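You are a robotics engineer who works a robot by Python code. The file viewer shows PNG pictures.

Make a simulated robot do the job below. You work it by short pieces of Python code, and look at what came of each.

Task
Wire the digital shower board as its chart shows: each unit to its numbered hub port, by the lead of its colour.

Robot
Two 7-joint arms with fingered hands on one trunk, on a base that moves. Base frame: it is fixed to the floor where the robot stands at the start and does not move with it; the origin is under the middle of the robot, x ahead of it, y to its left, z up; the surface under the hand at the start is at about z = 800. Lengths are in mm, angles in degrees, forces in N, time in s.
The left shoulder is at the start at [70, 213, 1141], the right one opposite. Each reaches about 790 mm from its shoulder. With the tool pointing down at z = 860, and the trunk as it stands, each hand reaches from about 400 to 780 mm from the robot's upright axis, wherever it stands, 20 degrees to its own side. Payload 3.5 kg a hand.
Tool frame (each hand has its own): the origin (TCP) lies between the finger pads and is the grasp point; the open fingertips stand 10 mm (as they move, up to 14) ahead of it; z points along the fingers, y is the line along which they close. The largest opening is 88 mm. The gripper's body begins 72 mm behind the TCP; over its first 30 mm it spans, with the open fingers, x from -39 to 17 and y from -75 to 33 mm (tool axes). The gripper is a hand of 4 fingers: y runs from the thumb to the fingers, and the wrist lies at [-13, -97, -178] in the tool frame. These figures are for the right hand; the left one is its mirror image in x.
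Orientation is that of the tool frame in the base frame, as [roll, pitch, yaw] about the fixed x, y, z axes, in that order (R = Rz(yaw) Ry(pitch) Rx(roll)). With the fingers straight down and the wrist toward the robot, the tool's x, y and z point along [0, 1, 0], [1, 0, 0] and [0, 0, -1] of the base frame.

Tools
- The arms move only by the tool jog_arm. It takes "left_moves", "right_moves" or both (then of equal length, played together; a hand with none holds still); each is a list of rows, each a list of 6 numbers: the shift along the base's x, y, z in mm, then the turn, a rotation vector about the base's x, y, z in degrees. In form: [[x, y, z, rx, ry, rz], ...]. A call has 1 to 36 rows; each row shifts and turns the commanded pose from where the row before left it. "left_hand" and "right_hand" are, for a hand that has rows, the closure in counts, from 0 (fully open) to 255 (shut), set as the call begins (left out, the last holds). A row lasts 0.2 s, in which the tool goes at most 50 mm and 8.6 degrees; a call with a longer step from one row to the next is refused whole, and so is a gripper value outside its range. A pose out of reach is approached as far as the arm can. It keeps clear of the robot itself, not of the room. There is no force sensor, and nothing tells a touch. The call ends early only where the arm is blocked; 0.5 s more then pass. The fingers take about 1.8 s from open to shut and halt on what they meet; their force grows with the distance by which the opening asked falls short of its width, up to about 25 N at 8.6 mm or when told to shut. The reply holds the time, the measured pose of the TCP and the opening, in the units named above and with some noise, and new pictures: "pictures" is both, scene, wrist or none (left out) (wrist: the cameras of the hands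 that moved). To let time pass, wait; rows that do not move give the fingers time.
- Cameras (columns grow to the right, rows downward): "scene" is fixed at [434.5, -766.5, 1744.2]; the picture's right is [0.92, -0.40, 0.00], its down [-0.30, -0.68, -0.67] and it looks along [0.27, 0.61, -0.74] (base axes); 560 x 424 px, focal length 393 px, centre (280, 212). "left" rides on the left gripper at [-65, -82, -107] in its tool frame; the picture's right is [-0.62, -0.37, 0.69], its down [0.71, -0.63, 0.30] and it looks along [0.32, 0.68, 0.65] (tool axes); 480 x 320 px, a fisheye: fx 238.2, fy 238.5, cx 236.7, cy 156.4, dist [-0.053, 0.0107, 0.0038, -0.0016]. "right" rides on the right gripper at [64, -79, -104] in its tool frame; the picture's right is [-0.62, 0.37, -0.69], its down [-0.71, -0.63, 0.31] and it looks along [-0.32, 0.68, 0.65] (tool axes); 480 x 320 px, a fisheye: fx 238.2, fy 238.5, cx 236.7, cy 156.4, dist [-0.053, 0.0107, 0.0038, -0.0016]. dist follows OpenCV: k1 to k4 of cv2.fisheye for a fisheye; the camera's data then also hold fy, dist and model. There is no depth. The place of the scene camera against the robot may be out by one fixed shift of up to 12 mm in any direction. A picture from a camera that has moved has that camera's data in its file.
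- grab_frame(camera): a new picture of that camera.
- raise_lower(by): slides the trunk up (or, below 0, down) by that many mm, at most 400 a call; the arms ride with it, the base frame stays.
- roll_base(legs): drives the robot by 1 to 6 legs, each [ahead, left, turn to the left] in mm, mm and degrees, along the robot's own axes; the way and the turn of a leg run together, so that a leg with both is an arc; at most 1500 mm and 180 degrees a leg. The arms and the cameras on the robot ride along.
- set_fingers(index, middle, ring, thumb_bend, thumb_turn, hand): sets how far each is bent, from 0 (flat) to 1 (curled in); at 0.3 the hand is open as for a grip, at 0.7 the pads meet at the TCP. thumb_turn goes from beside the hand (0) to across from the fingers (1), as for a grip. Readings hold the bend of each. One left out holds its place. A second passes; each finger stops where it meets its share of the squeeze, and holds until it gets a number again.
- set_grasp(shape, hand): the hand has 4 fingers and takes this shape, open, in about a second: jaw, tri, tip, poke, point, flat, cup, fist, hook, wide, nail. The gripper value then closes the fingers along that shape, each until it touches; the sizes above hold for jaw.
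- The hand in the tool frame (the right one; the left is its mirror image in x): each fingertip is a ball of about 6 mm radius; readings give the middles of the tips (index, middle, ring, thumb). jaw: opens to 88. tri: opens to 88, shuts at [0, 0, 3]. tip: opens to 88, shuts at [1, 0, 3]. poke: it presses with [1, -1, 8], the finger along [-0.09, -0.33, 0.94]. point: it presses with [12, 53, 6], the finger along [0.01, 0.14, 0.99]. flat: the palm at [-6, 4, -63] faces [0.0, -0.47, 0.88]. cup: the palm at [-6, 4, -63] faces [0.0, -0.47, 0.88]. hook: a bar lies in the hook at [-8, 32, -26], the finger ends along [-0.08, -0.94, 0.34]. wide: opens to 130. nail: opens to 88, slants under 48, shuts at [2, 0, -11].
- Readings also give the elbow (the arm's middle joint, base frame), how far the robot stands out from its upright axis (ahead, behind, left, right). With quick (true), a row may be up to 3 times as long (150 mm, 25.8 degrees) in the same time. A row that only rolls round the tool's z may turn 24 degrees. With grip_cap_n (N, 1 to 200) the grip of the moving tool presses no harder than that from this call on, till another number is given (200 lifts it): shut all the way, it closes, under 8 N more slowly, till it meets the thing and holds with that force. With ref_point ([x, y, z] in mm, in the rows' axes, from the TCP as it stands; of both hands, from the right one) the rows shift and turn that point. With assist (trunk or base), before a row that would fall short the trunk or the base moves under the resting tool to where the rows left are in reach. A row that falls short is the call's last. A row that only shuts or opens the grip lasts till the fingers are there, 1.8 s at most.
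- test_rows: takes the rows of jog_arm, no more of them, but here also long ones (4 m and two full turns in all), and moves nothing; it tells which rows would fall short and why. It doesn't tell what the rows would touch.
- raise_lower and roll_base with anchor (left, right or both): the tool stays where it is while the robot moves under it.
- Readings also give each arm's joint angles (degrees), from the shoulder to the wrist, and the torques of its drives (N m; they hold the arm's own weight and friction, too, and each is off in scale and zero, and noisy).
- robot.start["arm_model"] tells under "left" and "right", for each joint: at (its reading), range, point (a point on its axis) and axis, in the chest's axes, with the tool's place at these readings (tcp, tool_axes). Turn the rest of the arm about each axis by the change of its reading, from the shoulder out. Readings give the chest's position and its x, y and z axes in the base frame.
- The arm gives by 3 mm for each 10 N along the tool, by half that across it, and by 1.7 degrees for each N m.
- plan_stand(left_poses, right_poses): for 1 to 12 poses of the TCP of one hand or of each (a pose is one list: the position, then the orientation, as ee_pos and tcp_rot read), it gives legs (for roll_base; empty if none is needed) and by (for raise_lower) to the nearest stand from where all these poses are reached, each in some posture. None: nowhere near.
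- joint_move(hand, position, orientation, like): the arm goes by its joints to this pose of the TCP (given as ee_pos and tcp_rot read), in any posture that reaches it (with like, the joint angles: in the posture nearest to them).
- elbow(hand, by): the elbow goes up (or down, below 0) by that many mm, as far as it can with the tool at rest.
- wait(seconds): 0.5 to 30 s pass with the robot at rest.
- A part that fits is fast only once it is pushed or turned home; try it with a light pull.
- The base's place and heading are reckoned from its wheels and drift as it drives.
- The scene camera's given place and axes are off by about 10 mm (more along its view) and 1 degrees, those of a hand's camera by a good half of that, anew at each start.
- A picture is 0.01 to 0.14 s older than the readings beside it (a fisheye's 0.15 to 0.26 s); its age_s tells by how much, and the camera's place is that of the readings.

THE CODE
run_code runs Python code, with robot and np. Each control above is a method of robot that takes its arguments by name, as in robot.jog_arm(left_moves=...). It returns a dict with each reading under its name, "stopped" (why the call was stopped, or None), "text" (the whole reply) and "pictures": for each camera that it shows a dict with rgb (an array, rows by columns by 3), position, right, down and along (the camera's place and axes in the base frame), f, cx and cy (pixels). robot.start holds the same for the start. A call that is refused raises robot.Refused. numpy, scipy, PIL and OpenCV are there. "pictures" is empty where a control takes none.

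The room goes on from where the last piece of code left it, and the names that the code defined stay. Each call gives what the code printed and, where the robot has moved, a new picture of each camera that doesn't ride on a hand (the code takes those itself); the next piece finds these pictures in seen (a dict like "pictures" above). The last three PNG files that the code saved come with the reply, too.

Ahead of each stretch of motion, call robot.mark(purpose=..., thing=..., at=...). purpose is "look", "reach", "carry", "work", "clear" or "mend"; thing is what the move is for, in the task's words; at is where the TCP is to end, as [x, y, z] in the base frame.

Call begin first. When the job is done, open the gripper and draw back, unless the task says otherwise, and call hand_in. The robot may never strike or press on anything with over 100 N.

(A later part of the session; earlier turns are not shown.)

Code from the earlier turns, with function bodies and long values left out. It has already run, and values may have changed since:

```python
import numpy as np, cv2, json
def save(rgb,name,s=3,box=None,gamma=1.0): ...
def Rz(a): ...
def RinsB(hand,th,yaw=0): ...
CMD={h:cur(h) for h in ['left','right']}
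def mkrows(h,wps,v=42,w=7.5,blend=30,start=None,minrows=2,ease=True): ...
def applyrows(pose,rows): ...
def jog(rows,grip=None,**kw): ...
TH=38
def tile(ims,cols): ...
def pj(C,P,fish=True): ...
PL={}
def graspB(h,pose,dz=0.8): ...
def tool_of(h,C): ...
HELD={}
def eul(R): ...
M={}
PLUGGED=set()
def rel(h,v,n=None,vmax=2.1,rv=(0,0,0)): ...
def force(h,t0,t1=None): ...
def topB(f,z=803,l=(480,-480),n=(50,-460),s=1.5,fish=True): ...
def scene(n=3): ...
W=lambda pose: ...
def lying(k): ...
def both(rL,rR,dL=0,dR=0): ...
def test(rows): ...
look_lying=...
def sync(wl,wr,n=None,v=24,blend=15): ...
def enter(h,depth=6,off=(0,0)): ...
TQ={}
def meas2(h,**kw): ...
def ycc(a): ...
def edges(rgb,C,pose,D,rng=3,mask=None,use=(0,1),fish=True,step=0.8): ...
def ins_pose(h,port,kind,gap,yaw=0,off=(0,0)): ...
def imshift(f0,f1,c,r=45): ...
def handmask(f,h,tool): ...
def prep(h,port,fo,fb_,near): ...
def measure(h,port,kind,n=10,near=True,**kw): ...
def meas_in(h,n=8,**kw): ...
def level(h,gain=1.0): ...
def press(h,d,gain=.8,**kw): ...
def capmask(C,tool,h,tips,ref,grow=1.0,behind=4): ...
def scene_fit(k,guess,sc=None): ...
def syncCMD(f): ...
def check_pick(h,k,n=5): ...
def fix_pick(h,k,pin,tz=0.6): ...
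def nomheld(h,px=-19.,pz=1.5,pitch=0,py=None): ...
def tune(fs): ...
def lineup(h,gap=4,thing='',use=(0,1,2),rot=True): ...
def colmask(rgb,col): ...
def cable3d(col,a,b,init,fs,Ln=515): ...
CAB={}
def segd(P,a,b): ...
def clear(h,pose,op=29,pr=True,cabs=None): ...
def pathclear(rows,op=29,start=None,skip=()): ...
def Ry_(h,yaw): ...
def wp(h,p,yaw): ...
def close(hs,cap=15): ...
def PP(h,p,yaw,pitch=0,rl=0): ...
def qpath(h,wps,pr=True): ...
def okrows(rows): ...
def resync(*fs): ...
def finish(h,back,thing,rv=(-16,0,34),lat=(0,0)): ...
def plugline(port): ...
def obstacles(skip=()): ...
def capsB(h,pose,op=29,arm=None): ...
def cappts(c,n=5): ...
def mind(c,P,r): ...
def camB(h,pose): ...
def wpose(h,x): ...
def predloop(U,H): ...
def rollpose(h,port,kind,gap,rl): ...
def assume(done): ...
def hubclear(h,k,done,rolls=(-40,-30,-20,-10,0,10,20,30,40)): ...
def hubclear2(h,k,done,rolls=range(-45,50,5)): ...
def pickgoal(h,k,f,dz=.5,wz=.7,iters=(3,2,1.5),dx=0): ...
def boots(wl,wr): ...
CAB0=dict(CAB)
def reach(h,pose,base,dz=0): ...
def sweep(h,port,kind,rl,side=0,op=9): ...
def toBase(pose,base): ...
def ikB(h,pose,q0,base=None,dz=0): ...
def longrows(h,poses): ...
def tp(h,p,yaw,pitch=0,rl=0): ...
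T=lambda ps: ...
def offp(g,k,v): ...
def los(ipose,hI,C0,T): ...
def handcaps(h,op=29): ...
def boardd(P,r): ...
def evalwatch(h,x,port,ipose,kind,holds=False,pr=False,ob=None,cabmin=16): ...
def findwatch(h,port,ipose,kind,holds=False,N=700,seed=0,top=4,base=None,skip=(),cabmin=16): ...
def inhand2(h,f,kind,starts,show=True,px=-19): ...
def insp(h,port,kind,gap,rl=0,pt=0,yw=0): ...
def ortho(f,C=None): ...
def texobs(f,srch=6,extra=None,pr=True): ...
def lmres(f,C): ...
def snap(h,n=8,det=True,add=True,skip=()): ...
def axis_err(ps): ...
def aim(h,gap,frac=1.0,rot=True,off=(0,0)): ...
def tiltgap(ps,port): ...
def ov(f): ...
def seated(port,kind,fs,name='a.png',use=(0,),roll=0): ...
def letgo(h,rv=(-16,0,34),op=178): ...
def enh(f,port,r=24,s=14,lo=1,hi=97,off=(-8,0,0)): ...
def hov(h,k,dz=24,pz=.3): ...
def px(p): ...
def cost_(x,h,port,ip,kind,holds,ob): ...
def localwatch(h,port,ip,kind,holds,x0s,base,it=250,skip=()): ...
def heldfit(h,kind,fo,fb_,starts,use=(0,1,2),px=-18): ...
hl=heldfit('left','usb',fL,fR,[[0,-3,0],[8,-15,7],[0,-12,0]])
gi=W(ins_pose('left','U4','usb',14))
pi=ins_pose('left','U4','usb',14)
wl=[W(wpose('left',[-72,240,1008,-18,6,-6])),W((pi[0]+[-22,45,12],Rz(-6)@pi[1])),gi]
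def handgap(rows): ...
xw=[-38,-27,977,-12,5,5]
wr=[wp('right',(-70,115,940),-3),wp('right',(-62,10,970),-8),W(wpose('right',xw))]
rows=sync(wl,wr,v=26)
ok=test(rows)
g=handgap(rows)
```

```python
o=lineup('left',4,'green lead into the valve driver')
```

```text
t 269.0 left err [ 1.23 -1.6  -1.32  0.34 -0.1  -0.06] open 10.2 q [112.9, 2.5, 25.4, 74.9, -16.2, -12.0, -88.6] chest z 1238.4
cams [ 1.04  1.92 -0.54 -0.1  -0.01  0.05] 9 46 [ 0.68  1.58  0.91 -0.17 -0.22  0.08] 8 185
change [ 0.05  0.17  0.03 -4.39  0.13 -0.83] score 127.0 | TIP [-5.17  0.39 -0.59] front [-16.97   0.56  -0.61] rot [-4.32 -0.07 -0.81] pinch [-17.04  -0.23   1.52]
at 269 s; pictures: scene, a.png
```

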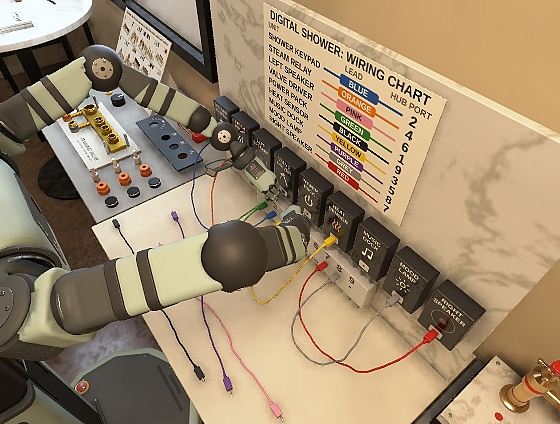

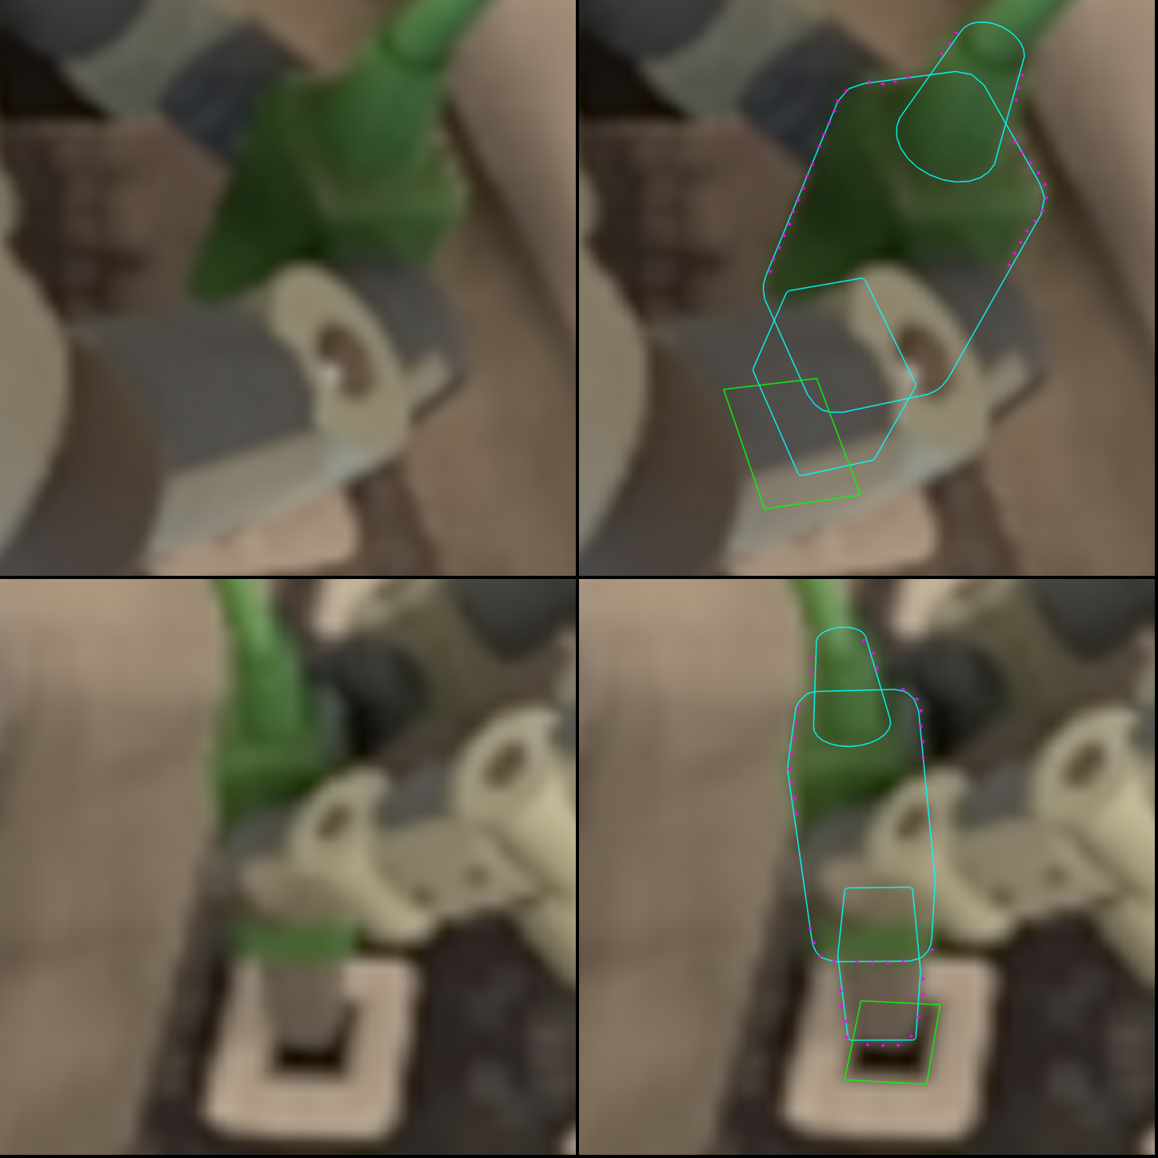

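```python
o=lineup('left',2.8,'green lead into the valve driver')
```

```text
t 270.0 left err [ 0.56 -3.08 -0.96  0.1   0.08 -0.25] open 10.2 q [114.1, -0.5, 24.8, 73.4, -12.5, -13.7, -86.7] chest z 1238.4
cams [ 0.66  2.95 -1.1  -0.73 -0.15  0.11] 8 42 [ 0.7   1.55  0.82 -0.16 -0.22  0.09] 8 177
change [ 0.1   0.04 -0.08 -0.07  0.3  -0.34] score 123.0 | TIP [-4.05 -0.53 -0.46] front [-15.85  -0.44  -0.39] rot [-0.89  0.36 -0.45] pinch [-17.15  -0.26   1.61]
at 270 s; pictures: scene, a.png
```

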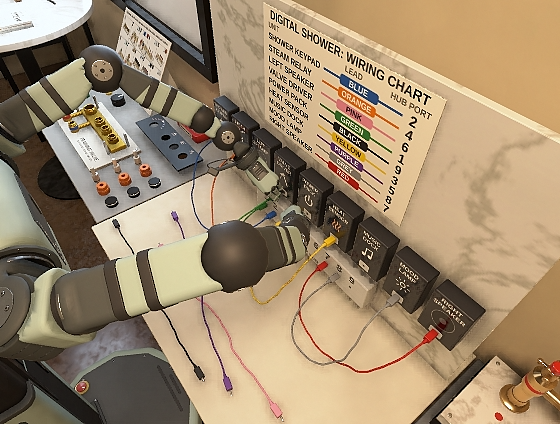

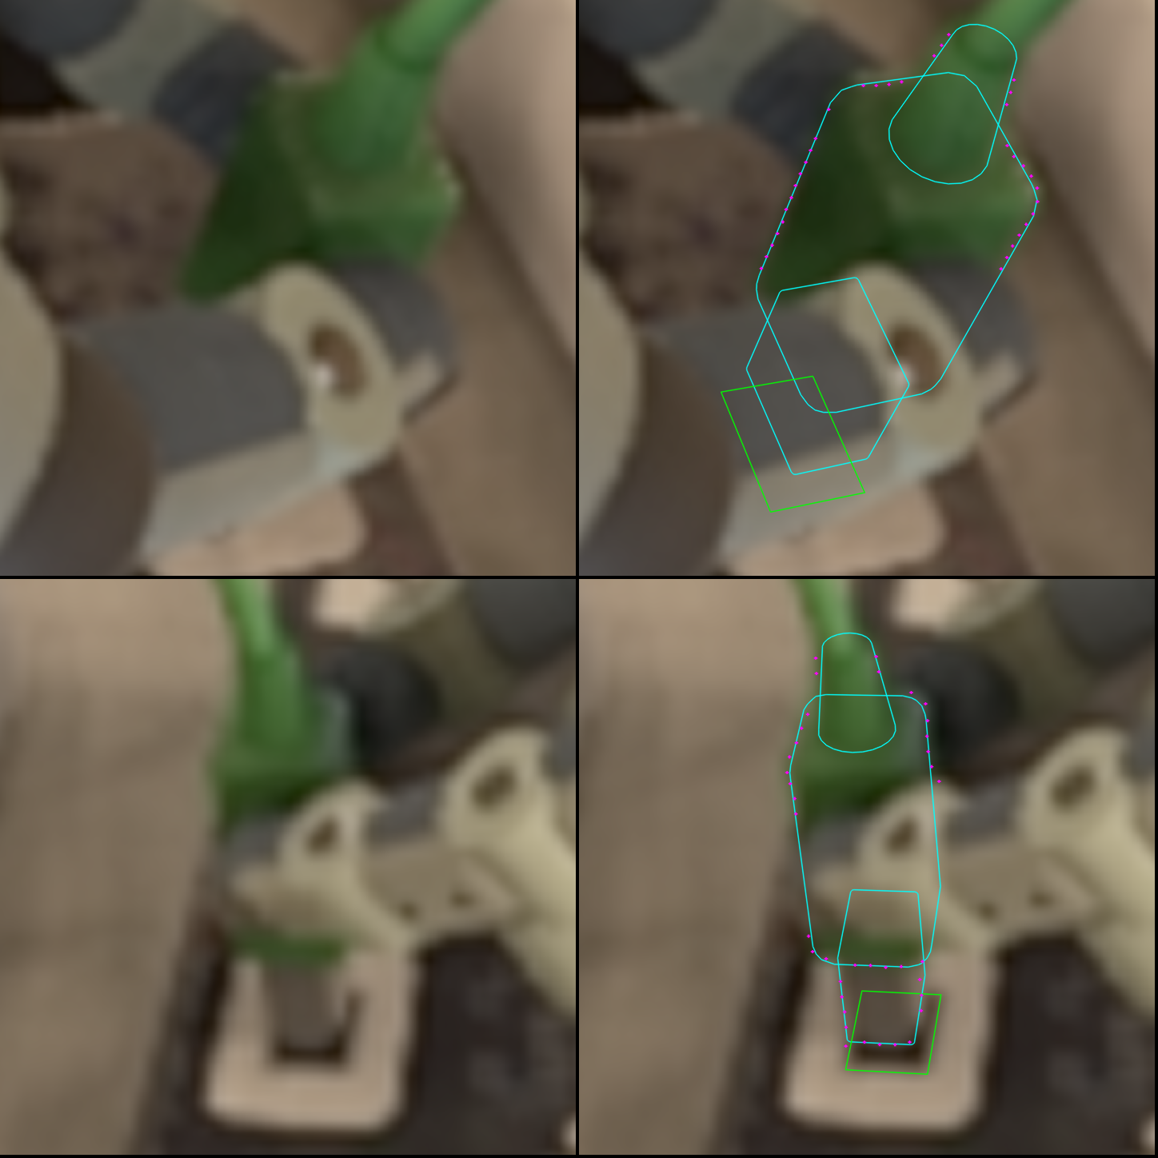

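```python
r=enter('left',8)
ps=meas_in('left');print(tiltgap(ps,'U4'),axis_err(ps))
```

```text
t 271.6 left err [-0.31 -5.44 -0.62  0.24  0.31 -0.26] open 11.7 q [112.4, -1.0, 24.9, 69.2, -12.7, -16.3, -86.2] chest z 1237.7
[[-0.8, 10.8, 3.0], [-2.9, -11.2, 2.1]] F [3.97 1.15 1.27]
IN: score 96.0 front [-8.37 -0.94  0.32] +- 0.13 depth 3.3 rot [0.25 2.26 6.65] pinch [-14.82   0.3    1.86]
7.319812244735078 [2.24 6.66]
at 272 s; pictures: scene, a.png
```

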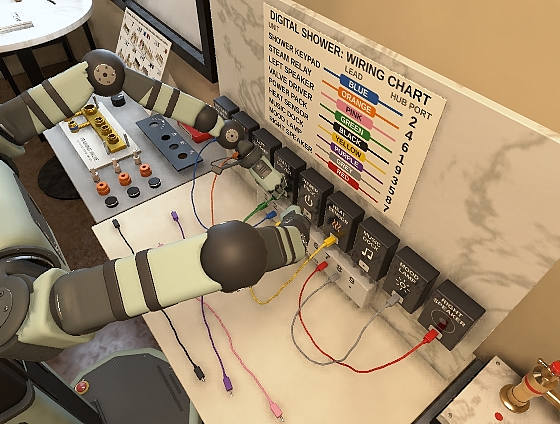

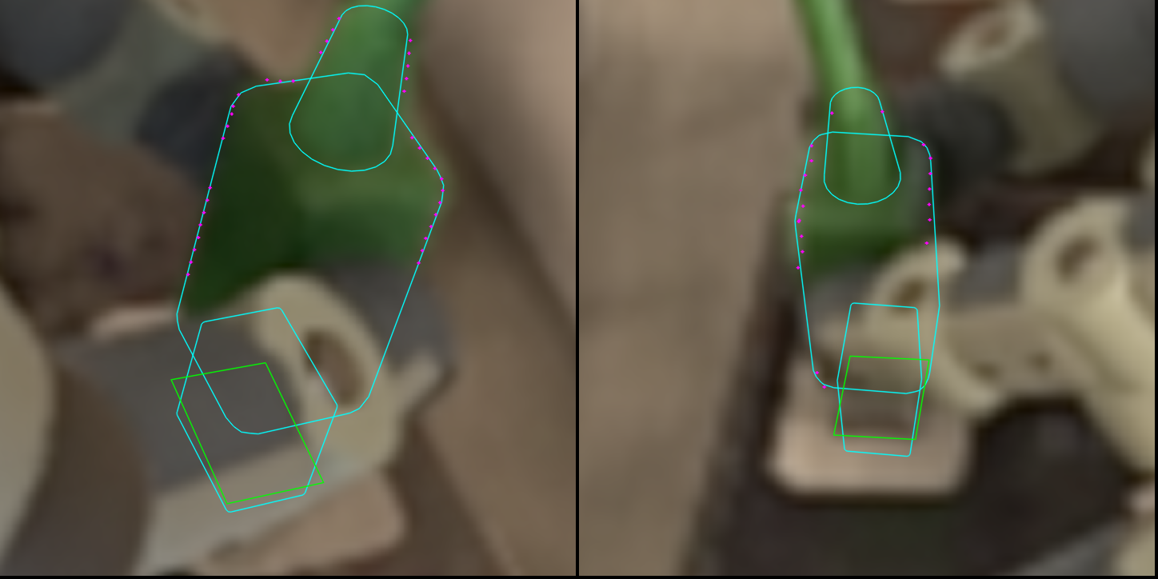

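```python
r=jog({'left':rel('left',[1.0,2.6,-.6],n=1)+rel('left',[6,1.0,0],n=3)});print(r['left_fingertips'][::3],force('left',TQ['left']))
ps=meas_in('left');print(tiltgap(ps,'U4'),axis_err(ps))
```

```text
t 272.8 left err [-2.29 -6.84 -0.92  0.02  0.47 -0.65] open 11.6 q [111.3, -1.0, 24.7, 67.0, -13.2, -18.0, -86.4] chest z 1238.6
[[-0.8, 10.8, 3.0], [-2.2, -10.7, 1.5]] [8.43 3.44 1.69]
IN: score 90.0 front [-5.1  -0.58 -0.01] +- 0.11 depth 6.7 rot [0.38 0.15 4.28] pinch [-14.62   0.73   1.5 ]
4.558317566196422 [0.14 4.28]
at 273 s; pictures: scene, a.png
```

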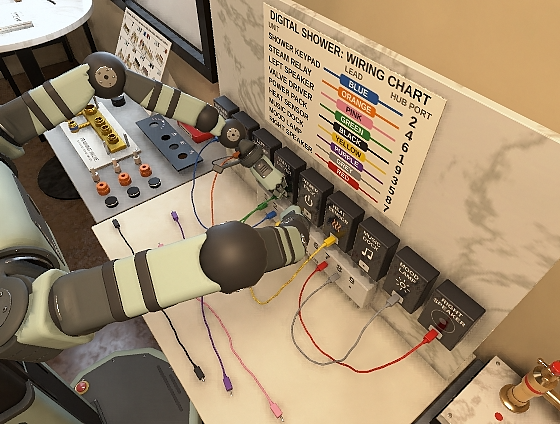

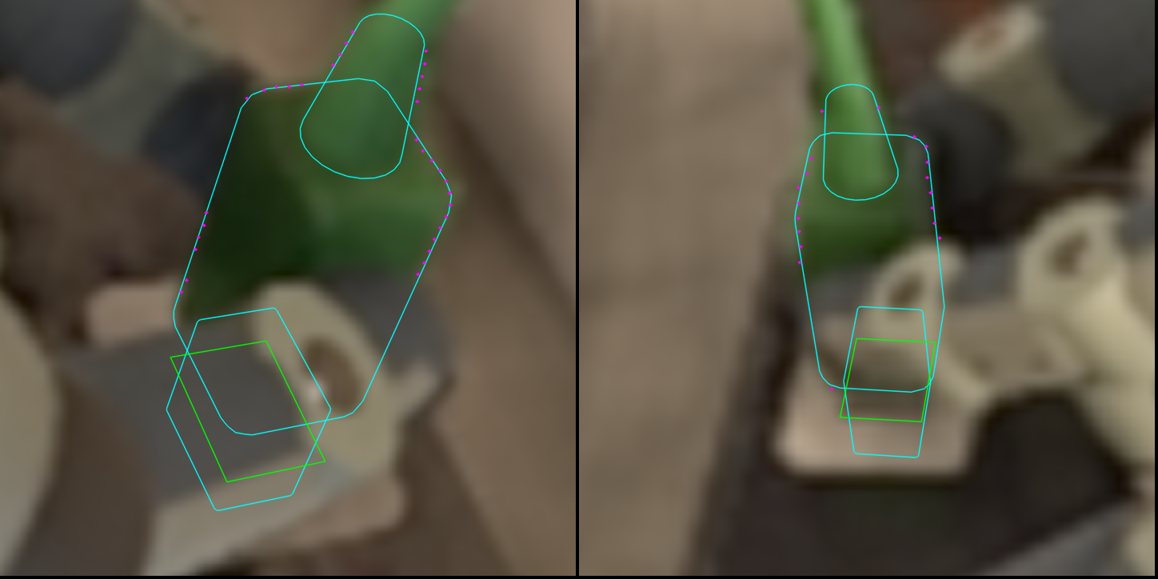

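```python
m=M['left'];t=tool_of('left',m['fo']['C'])
def frontmost(h,t,op=12):
    o=[]
    for i,(a,b,r) in enumerate(handcaps(h,op)):
        for e in (a,b):
            q=t[0]+t[1]@e;o.append((round(q[0]+r,1),i,q.round().tolist(),r))
    return sorted(o,reverse=True)[:4]
print(frontmost('left',t),eul(t[1]@RinsB('left',TH,0).T))
save(m['fb']['rgb'][40:280,60:420].astype(np.uint8),'a.png',3)
```

```text
[(np.float64(-6.5), 6, [-15.0, 80.0, 1032.0], 8.2), (np.float64(-7.7), 8, [-15.0, 80.0, 1032.0], 7), (np.float64(-12.7), 3, [-20.0, 111.0, 991.0], 7.0), (np.float64(-13.9), 5, [-22.0, 77.0, 1018.0], 8.2)] [-0.28 12.17 -0.21]
at 273 s; pictures: a.png
```

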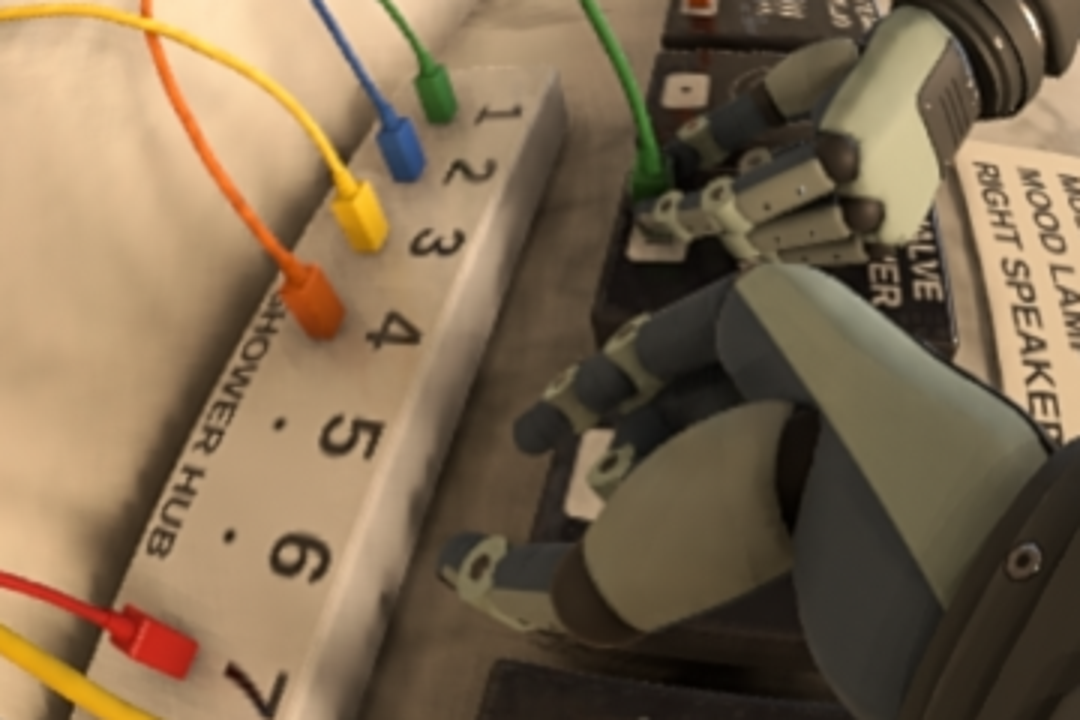

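```python
r=jog({'left':rel('left',[3,1.5,-.3],n=2,rv=(0,-5,0))+rel('left',[6.5,1.0,0],n=3,rv=(0,-1.5,0))});print(r['left_fingertips'][::3],force('left',TQ['left']))
ps=meas_in('left',front=-.5);print(tiltgap(ps,'U4'),axis_err(ps));print(frontmost('left',tool_of('left',M['left']['fo']['C']))[0])
```

```text
t 274.0 left err [-5.74 -9.09 -2.32  0.01  0.77 -0.63] open 11.6 q [112.0, -1.2, 23.1, 70.4, -14.4, -10.1, -89.9] chest z 1237.7
[[-0.8, 10.8, 3.0], [-1.2, -10.9, 2.0]] [14.92  3.59  1.49]
IN: score 100.0 front [ 0.49  0.1  -0.35] +- 0.13 depth 12.3 rot [ 1.05 -0.84 -0.34] pinch [-14.99   1.23   1.83]
-0.6166390560188406 [-0.84 -0.35]
(np.float64(-5.4), 6, [-14.0, 83.0, 1032.0], 8.2)
at 274 s; pictures: scene, a.png
```

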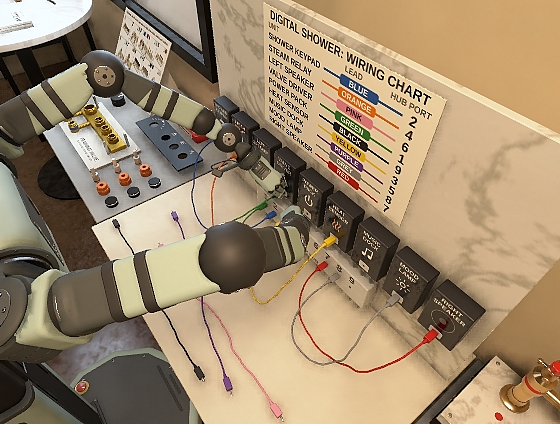

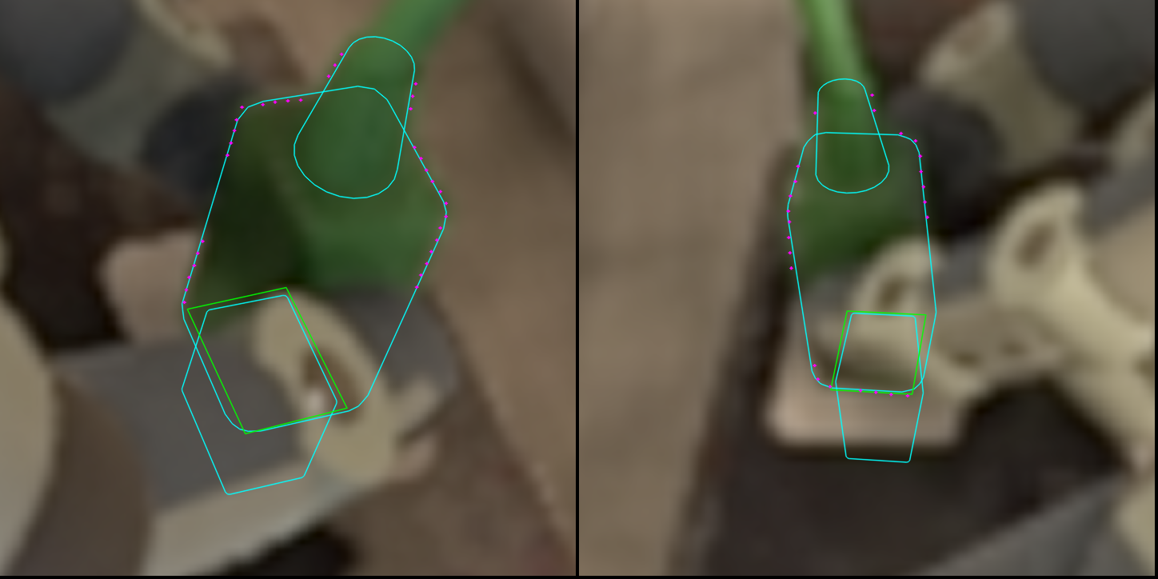

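```python
ok=finish('left',9.8,'green lead in the valve driver',lat=(-3.6,0))
print(ok)
```

```text
t 275.1 left err [ 1.37 -4.   -0.82  0.18  0.4  -0.08] open 11.5 q [113.1, -1.3, 23.1, 72.7, -13.9, -8.0, -89.8] chest z 1239.0
[[-0.8, 10.8, 3.0], [0.5, -11.2, 2.3]] F [4.79 0.24 0.13]
IN: score 99.0 front [ 0.51  0.04 -0.09] +- 0.12 depth 12.3 rot [ 1.59 -0.09 -0.11] pinch [-15.48   0.93   1.39]
gap -0.53
t 277.5 left err [ 1.21 -3.42 -0.42  0.39  0.24 -0.07] open 28.8 q [120.4, -0.2, 23.6, 80.2, -13.2, -7.0, -88.3] chest z 1238.6
U4 front [ 0.57 -0.11 -0.21] rot [ 0.6   0.67 -0.68] gap -0.72
True
at 278 s; pictures: scene, b.png, a.png
```

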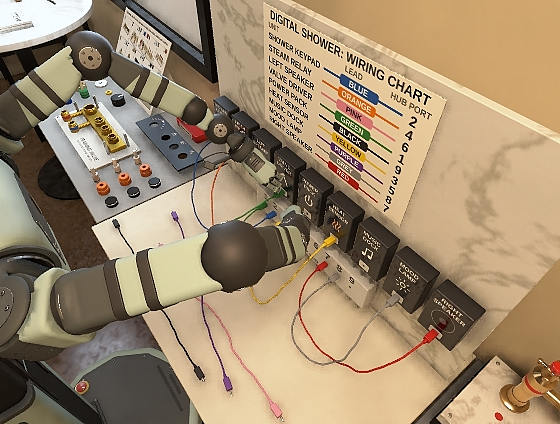

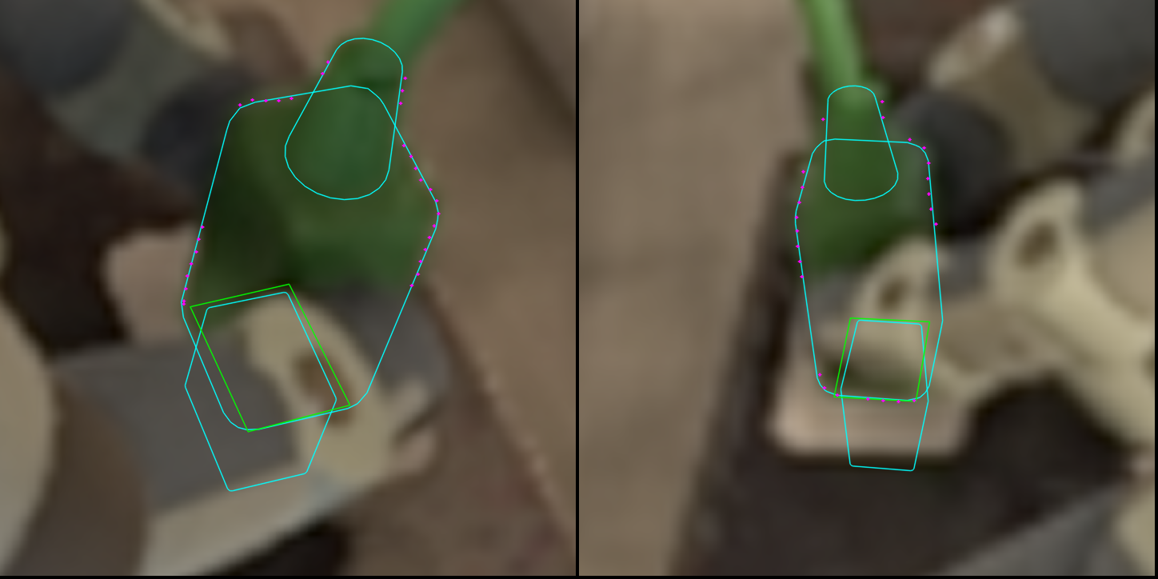

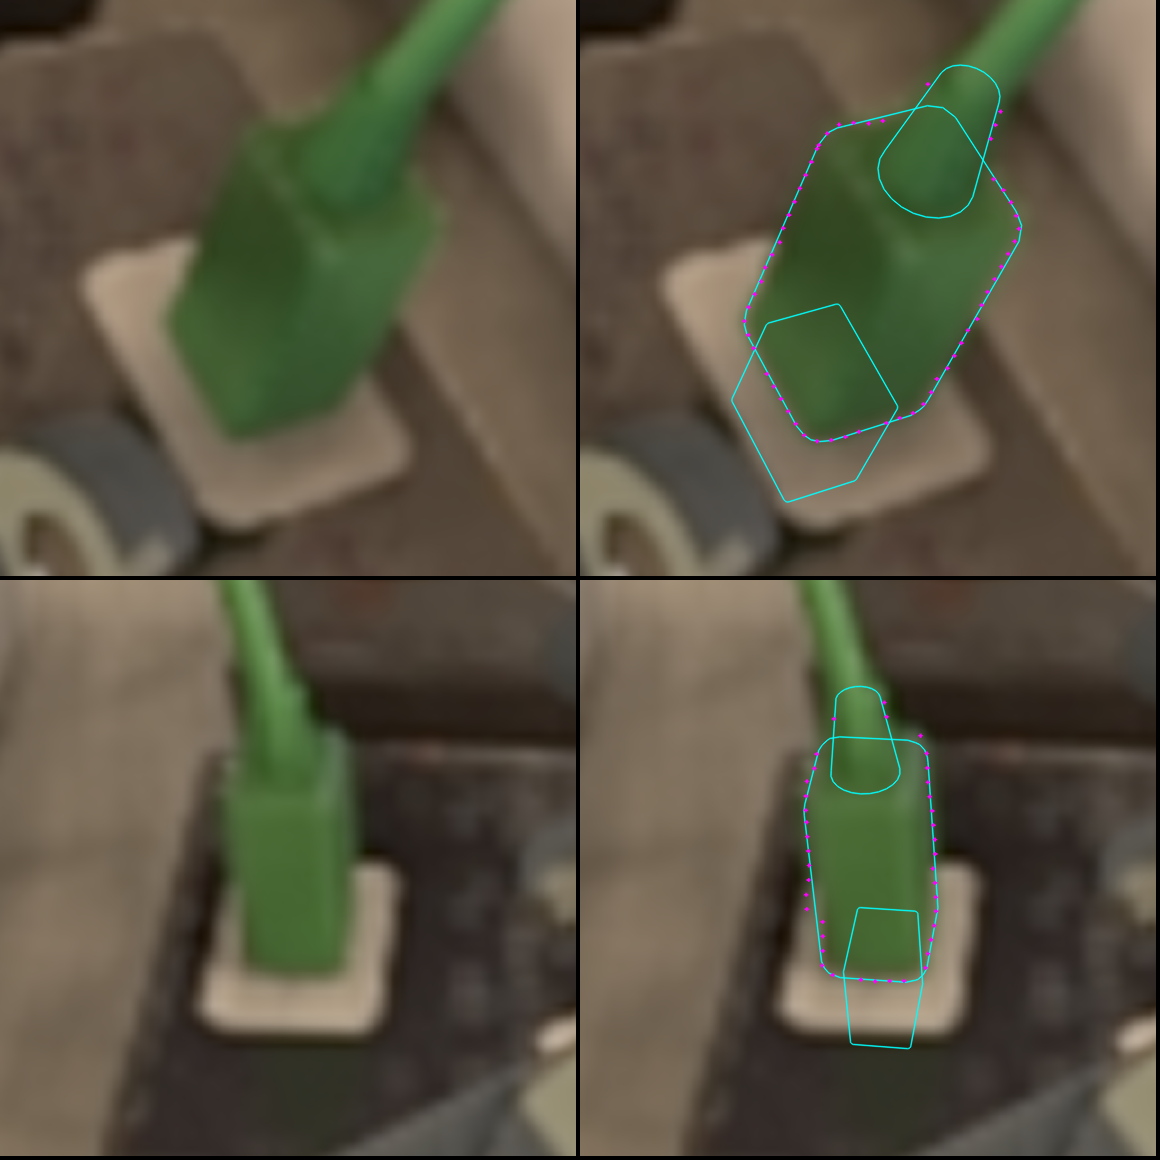

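```python
fo,fb_=M['last'];syncCMD(fo);syncCMD(fb_)
sc=scene()
save(topB(sc,fish=False),'a.png',1)
P=predloop('U4','H1')
ims=[]
for f in (fo,fb_):
    im=np.ascontiguousarray(f['rgb'].astype(np.uint8));im=cv2.resize(im,None,fx=1.5,fy=1.5)
    for p in P[::3]:
        c=pj(f['C'],p);cv2.circle(im,(int(c[0]*1.5),int(c[1]*1.5)),2,(0,255,255),-1)
    ims.append(im)
save(tile(ims,2),'b.png',1)
print(P[::5].round())
```

```text
[[ -38.  180.  871.]
 [ -85.  180.  861.]
 [-133.  175.  841.]
 [-173.  163.  820.]
 [-200.  146.  809.]
 [-213.  128.  813.]
 [-210.  114.  833.]
 [-193.  108.  864.]
 [-169.  104.  897.]
 [-145.  101.  928.]
 [-114.   99.  956.]
 [ -73.   99.  981.]]
at 278 s; pictures: a.png, b.png
```

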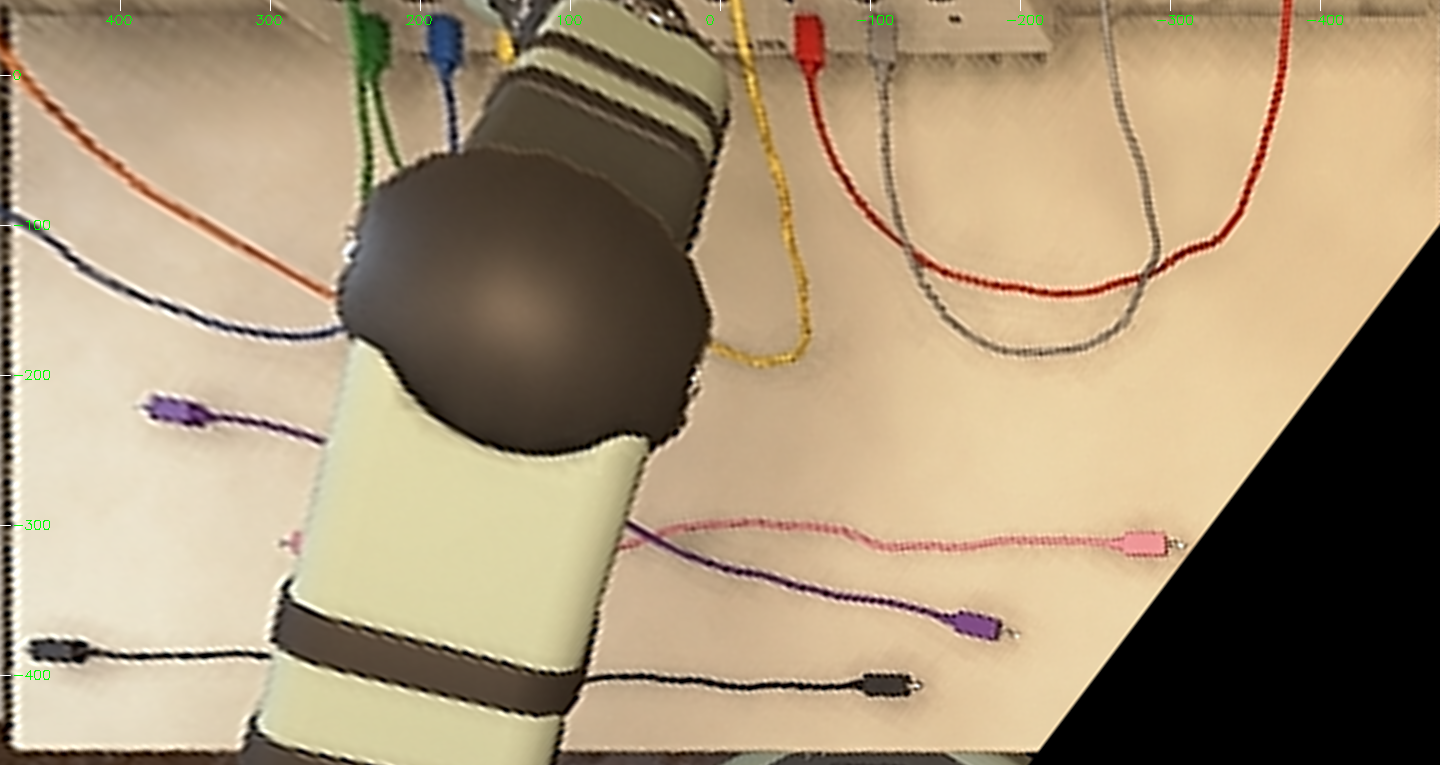

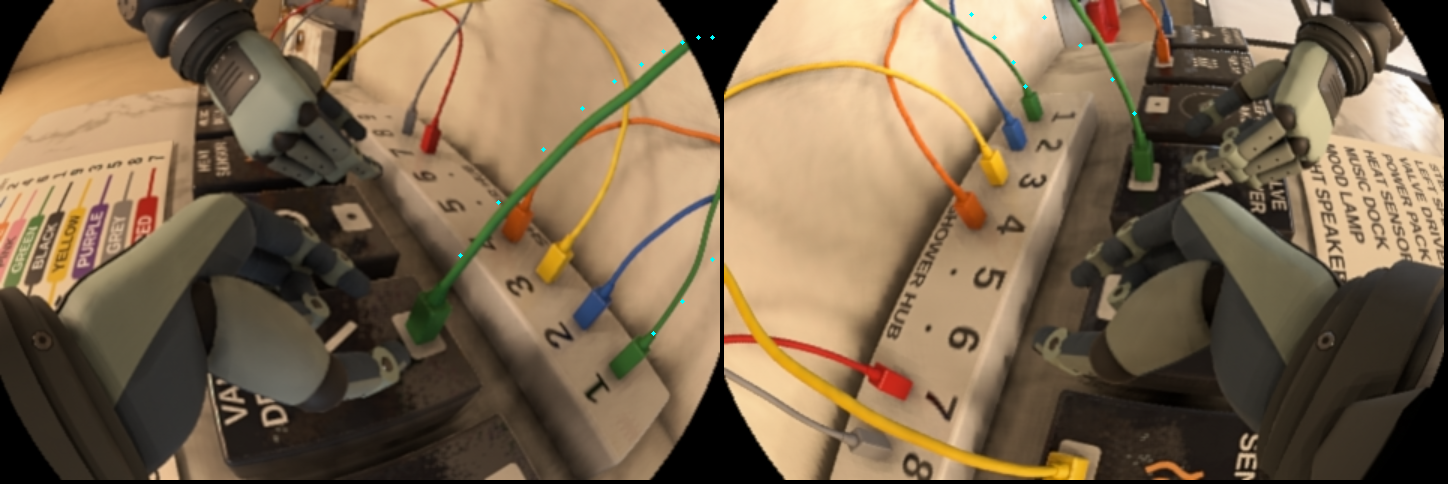

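```python
CAB0['green']=predloop('U4','H1');CAB['green']=CAB0['green'];PL0=set(PLUGGED)
ims=[scene_fit(k,PL[k],sc) for k in ('purpleL','purpleR','blackL','blackR','pinkR')];save(tile(ims,5),'a.png',.8)
gl,gr=hov('left','purpleL'),hov('right','purpleR')
gL,gR=graspB('left',lying('purpleL')),graspB('right',lying('purpleR'))
wl=[wp('left',(-130,160,1045),8),PP('left',(-205,330,960),55,0,10),W((gL[0]+[0,-6,58],gL[1])),gl]
wr=[wp('right',(-140,-35,1005),-15),PP('right',(-265,-150,915),-65,0,-12),W((gR[0]+[14,4,52],Rz(6)@gR[1])),gr]
rows=sync(wl,wr,v=40,blend=25);test(rows);pathclear(rows)
```

```text
purpleL [-222.79  373.55   80.98]
purpleR [-370.62 -186.4  -102.65]
blackL [-383.55  451.95   86.99]
blackR [-407.21 -125.93  -90.71]
pinkR [-312.87 -297.14  -89.39]
18 rows: ['every row is in reach']
  left cables {'green': (0, (28, 0, [-38.0, 100.0, 989.0])), 'blue': (17, (15, 2, [-171.0, 328.0, 840.0]))} max n -35 min z 822
  right cables {} max n -41 min z 822
at 278 s; pictures: scene, a.png
```

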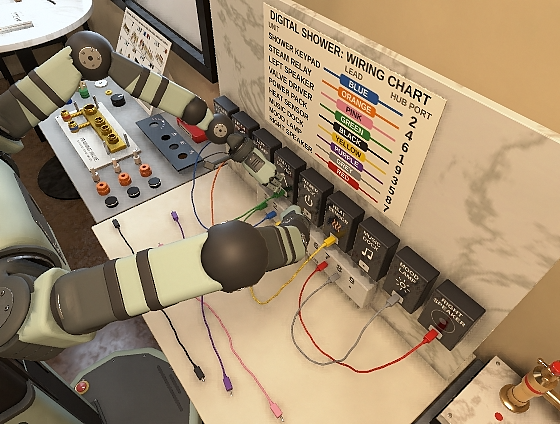

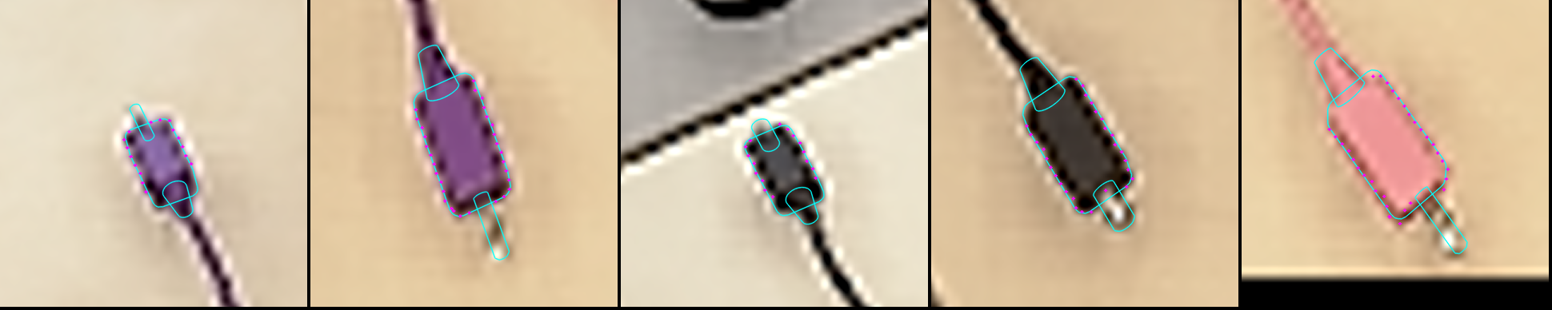

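```python
gl,gr=hov('left','purpleL'),hov('right','purpleR')
robot.mark(purpose='reach',thing='both plugs of the purple lead',at=[float(v) for v in gl[0]])
r=jog(rows,{'left':178,'right':178})
fl=look_lying('left','purpleL');fr=look_lying('right','purpleR')
save(tile([fl['im'],fr['im']],2),'a.png',1)
save(tile([fl['rgb'].astype(np.uint8),fr['rgb'].astype(np.uint8)],2),'b.png',1.4)
print(r['left_fingertips'],r['right_fingertips'])
```

```text
t 282.2 left err [ 0.45 -4.32  1.63  0.09  0.16 -0.25] open 28.8 q [95.2, -14.6, 17.5, 111.8, 69.0, 39.7, 25.2] chest z 1239.7
t 282.2 right err [ 2.75 -2.09  0.23  0.2  -0.16  0.08] open 27.4 q [83.8, -21.8, 8.7, 127.7, 78.3, 30.4, 70.6] chest z 1239.7
purpleL [-223.01  375.02   80.89] moved [-0.22  1.47 -0.08] z 805.15 cam d [-2.38  2.89  0.48 -0.16 -0.07  0.04] ['U3'] [('U1', 5), ('U1p', 23), ('U2p', 23), ('U3p', 66)]
purpleR [-369.28 -185.65 -102.79] moved [ 1.34  0.76 -0.14] z 805.15 cam d [-0.02  1.53 -1.12  0.01  0.07  0.12] ['U7', 'H9', 'D9'] []
[[-0.3, 19.2, 3.7], [7.9, -3.3, -40.2], [20.5, -6.0, -47.4], [0.3, -19.4, 1.4]] [[-0.9, 19.8, 2.9], [-6.1, -3.0, -39.9], [-21.2, -6.1, -47.2], [-0.3, -20.1, 2.8]]
at 282 s; pictures: scene, a.png, b.png
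```

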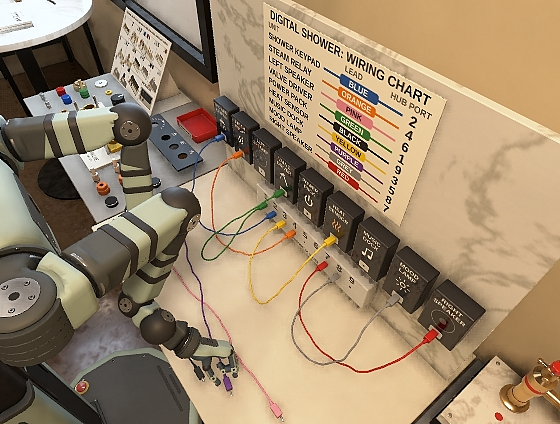

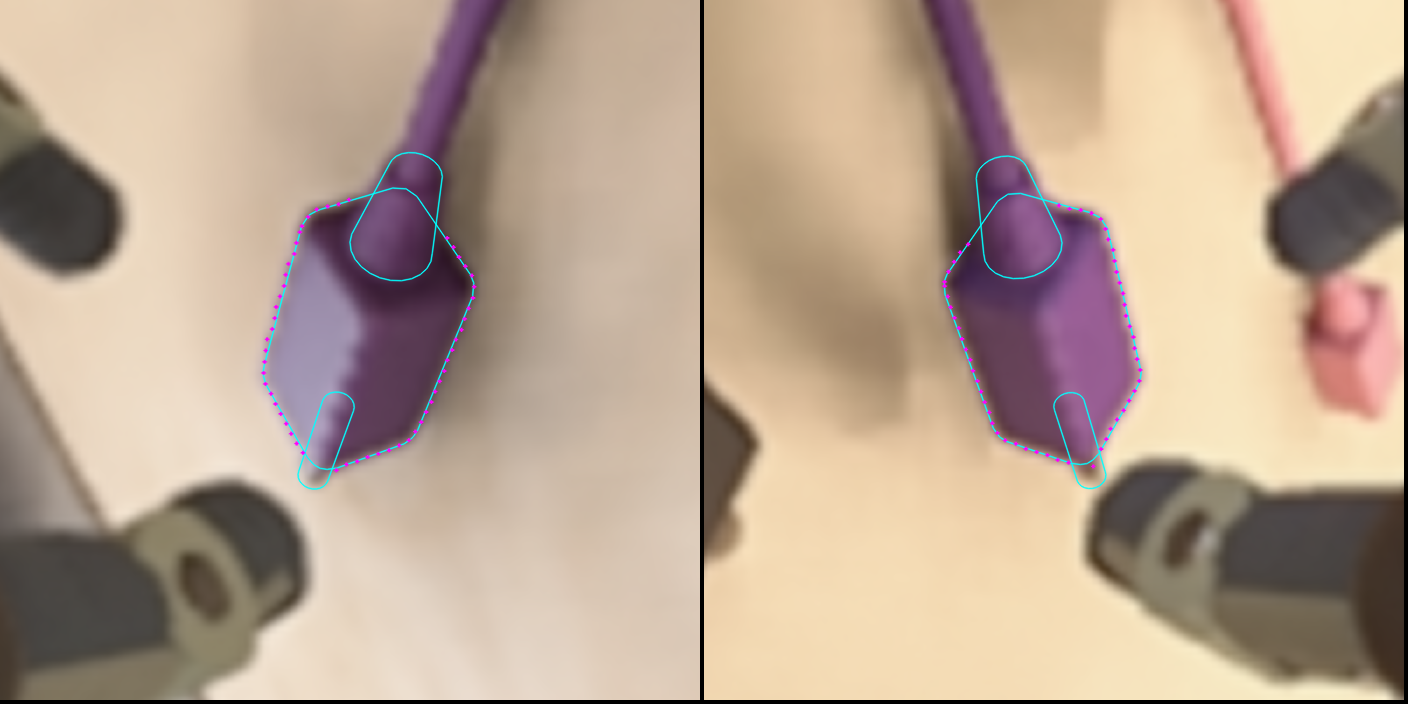

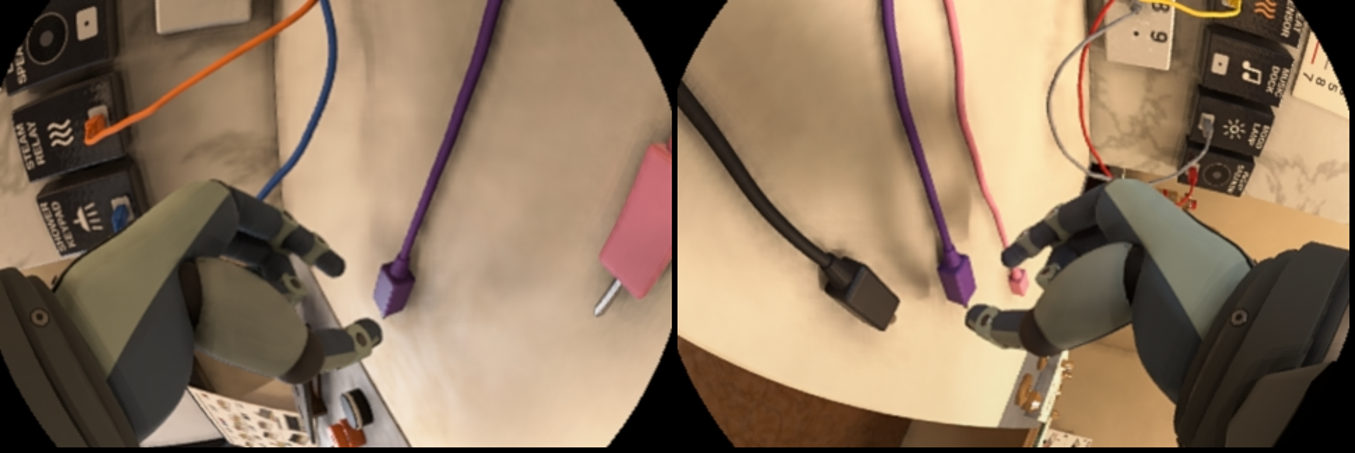

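```python
def lyingclear(h,pose,ks,op=29):
    for k in ks:
        p,R=lying(k);P=np.array([p+R@[x,0,0] for x in np.linspace(-28,0,8)])
        d=[(round(float(segd(P,pose[0]+pose[1]@a,pose[0]+pose[1]@b).min()-r-7)),i) for i,(a,b,r) in enumerate(handcaps(h,op))]
        print(h,k,sorted(d)[:2])
gL=graspB('left',lying('purpleL'),.8);gR=graspB('right',lying('purpleR'),.2)
lyingclear('left',gL,['pinkL']);lyingclear('right',gR,['blackR'])
for i,(a,b,r) in enumerate(handcaps('left',29)): print(i,(gL[0]+gL[1]@a).round(),(gL[0]+gL[1]@b).round(),r)
```

```text
left pinkL [(17, 12), (63, 9)]
right blackR [(19, 9), (21, 4)]
0 [-206.  353.  805.] [-202.  346.  813.] 6.6
1 [-202.  346.  813.] [-196.  333.  825.] 7.4
2 [-196.  333.  825.] [-204.  307.  853.] 8.5
3 [-246.  360.  807.] [-249.  356.  813.] 7.0
4 [-249.  356.  813.] [-256.  341.  832.] 7.6
5 [-201.  320.  861.] [-205.  346.  832.] 8.2
6 [-202.  329.  873.] [-208.  350.  848.] 8.2
7 [-205.  346.  832.] [-232.  333.  850.] 7
8 [-208.  350.  848.] [-233.  340.  863.] 7
9 [-253.  340.  832.] [-271.  319.  866.] 13
10 [-225.  313.  875.] [-285.  303.  904.] 24
11 [-285.  303.  904.] [-338.  272.  957.] 33
12 [-322.  254.  851.] [-335.  246.  858.] 22
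at 282 s; pictures: none, as the robot has not moved
```

```python
gl=pickgoal('left','purpleL',fl,dz=.6,dx=-.5);gr=pickgoal('right','purpleR',fr,dz=.2,dx=-.5)
rL=mkrows('left',[gl],v=7,w=4);rR=mkrows('right',[gr],v=7,w=4)
rows=both(rL,rR)
if test(rows):
    r=jog(rows)
    fl2,pl=check_pick('left','purpleL');fr2,pr_=check_pick('right','purpleR')
    save(tile([fl2['im'],fr2['im']],2),'a.png',1)
```

```text
purpleL at [-223.69  374.06  805.76] yaw 80.3
purpleR at [-369.11 -186.25  804.84] yaw -103.1
6 rows: ['every row is in reach']
t 283.9 left err [ 0.08 -2.11  3.43 -0.24 -0.34 -0.41] open 28.8 q [89.8, -11.4, 18.4, 106.5, 70.3, 43.5, 22.0] chest z 1239.9
t 283.9 right err [ 1.33 -0.95  0.74  0.09 -0.32 -0.33] open 27.4 q [80.2, -21.2, 7.7, 121.9, 77.2, 29.6, 67.7] chest z 1239.9
left purpleL pinch in plug frame [-19.85   0.83   1.68] plug moved [1.1  1.75 0.06] 0.3 tips [ -0.3  19.2   3.7   0.3 -19.4   1.4]
right purpleR pinch in plug frame [-20.15  -1.38   1.16] plug moved [-0.01 -0.05 -0.7 ] -1.0 tips [ -0.6  19.    2.7  -0.8 -19.9   2.5]
at 284 s; pictures: scene, a.png
```

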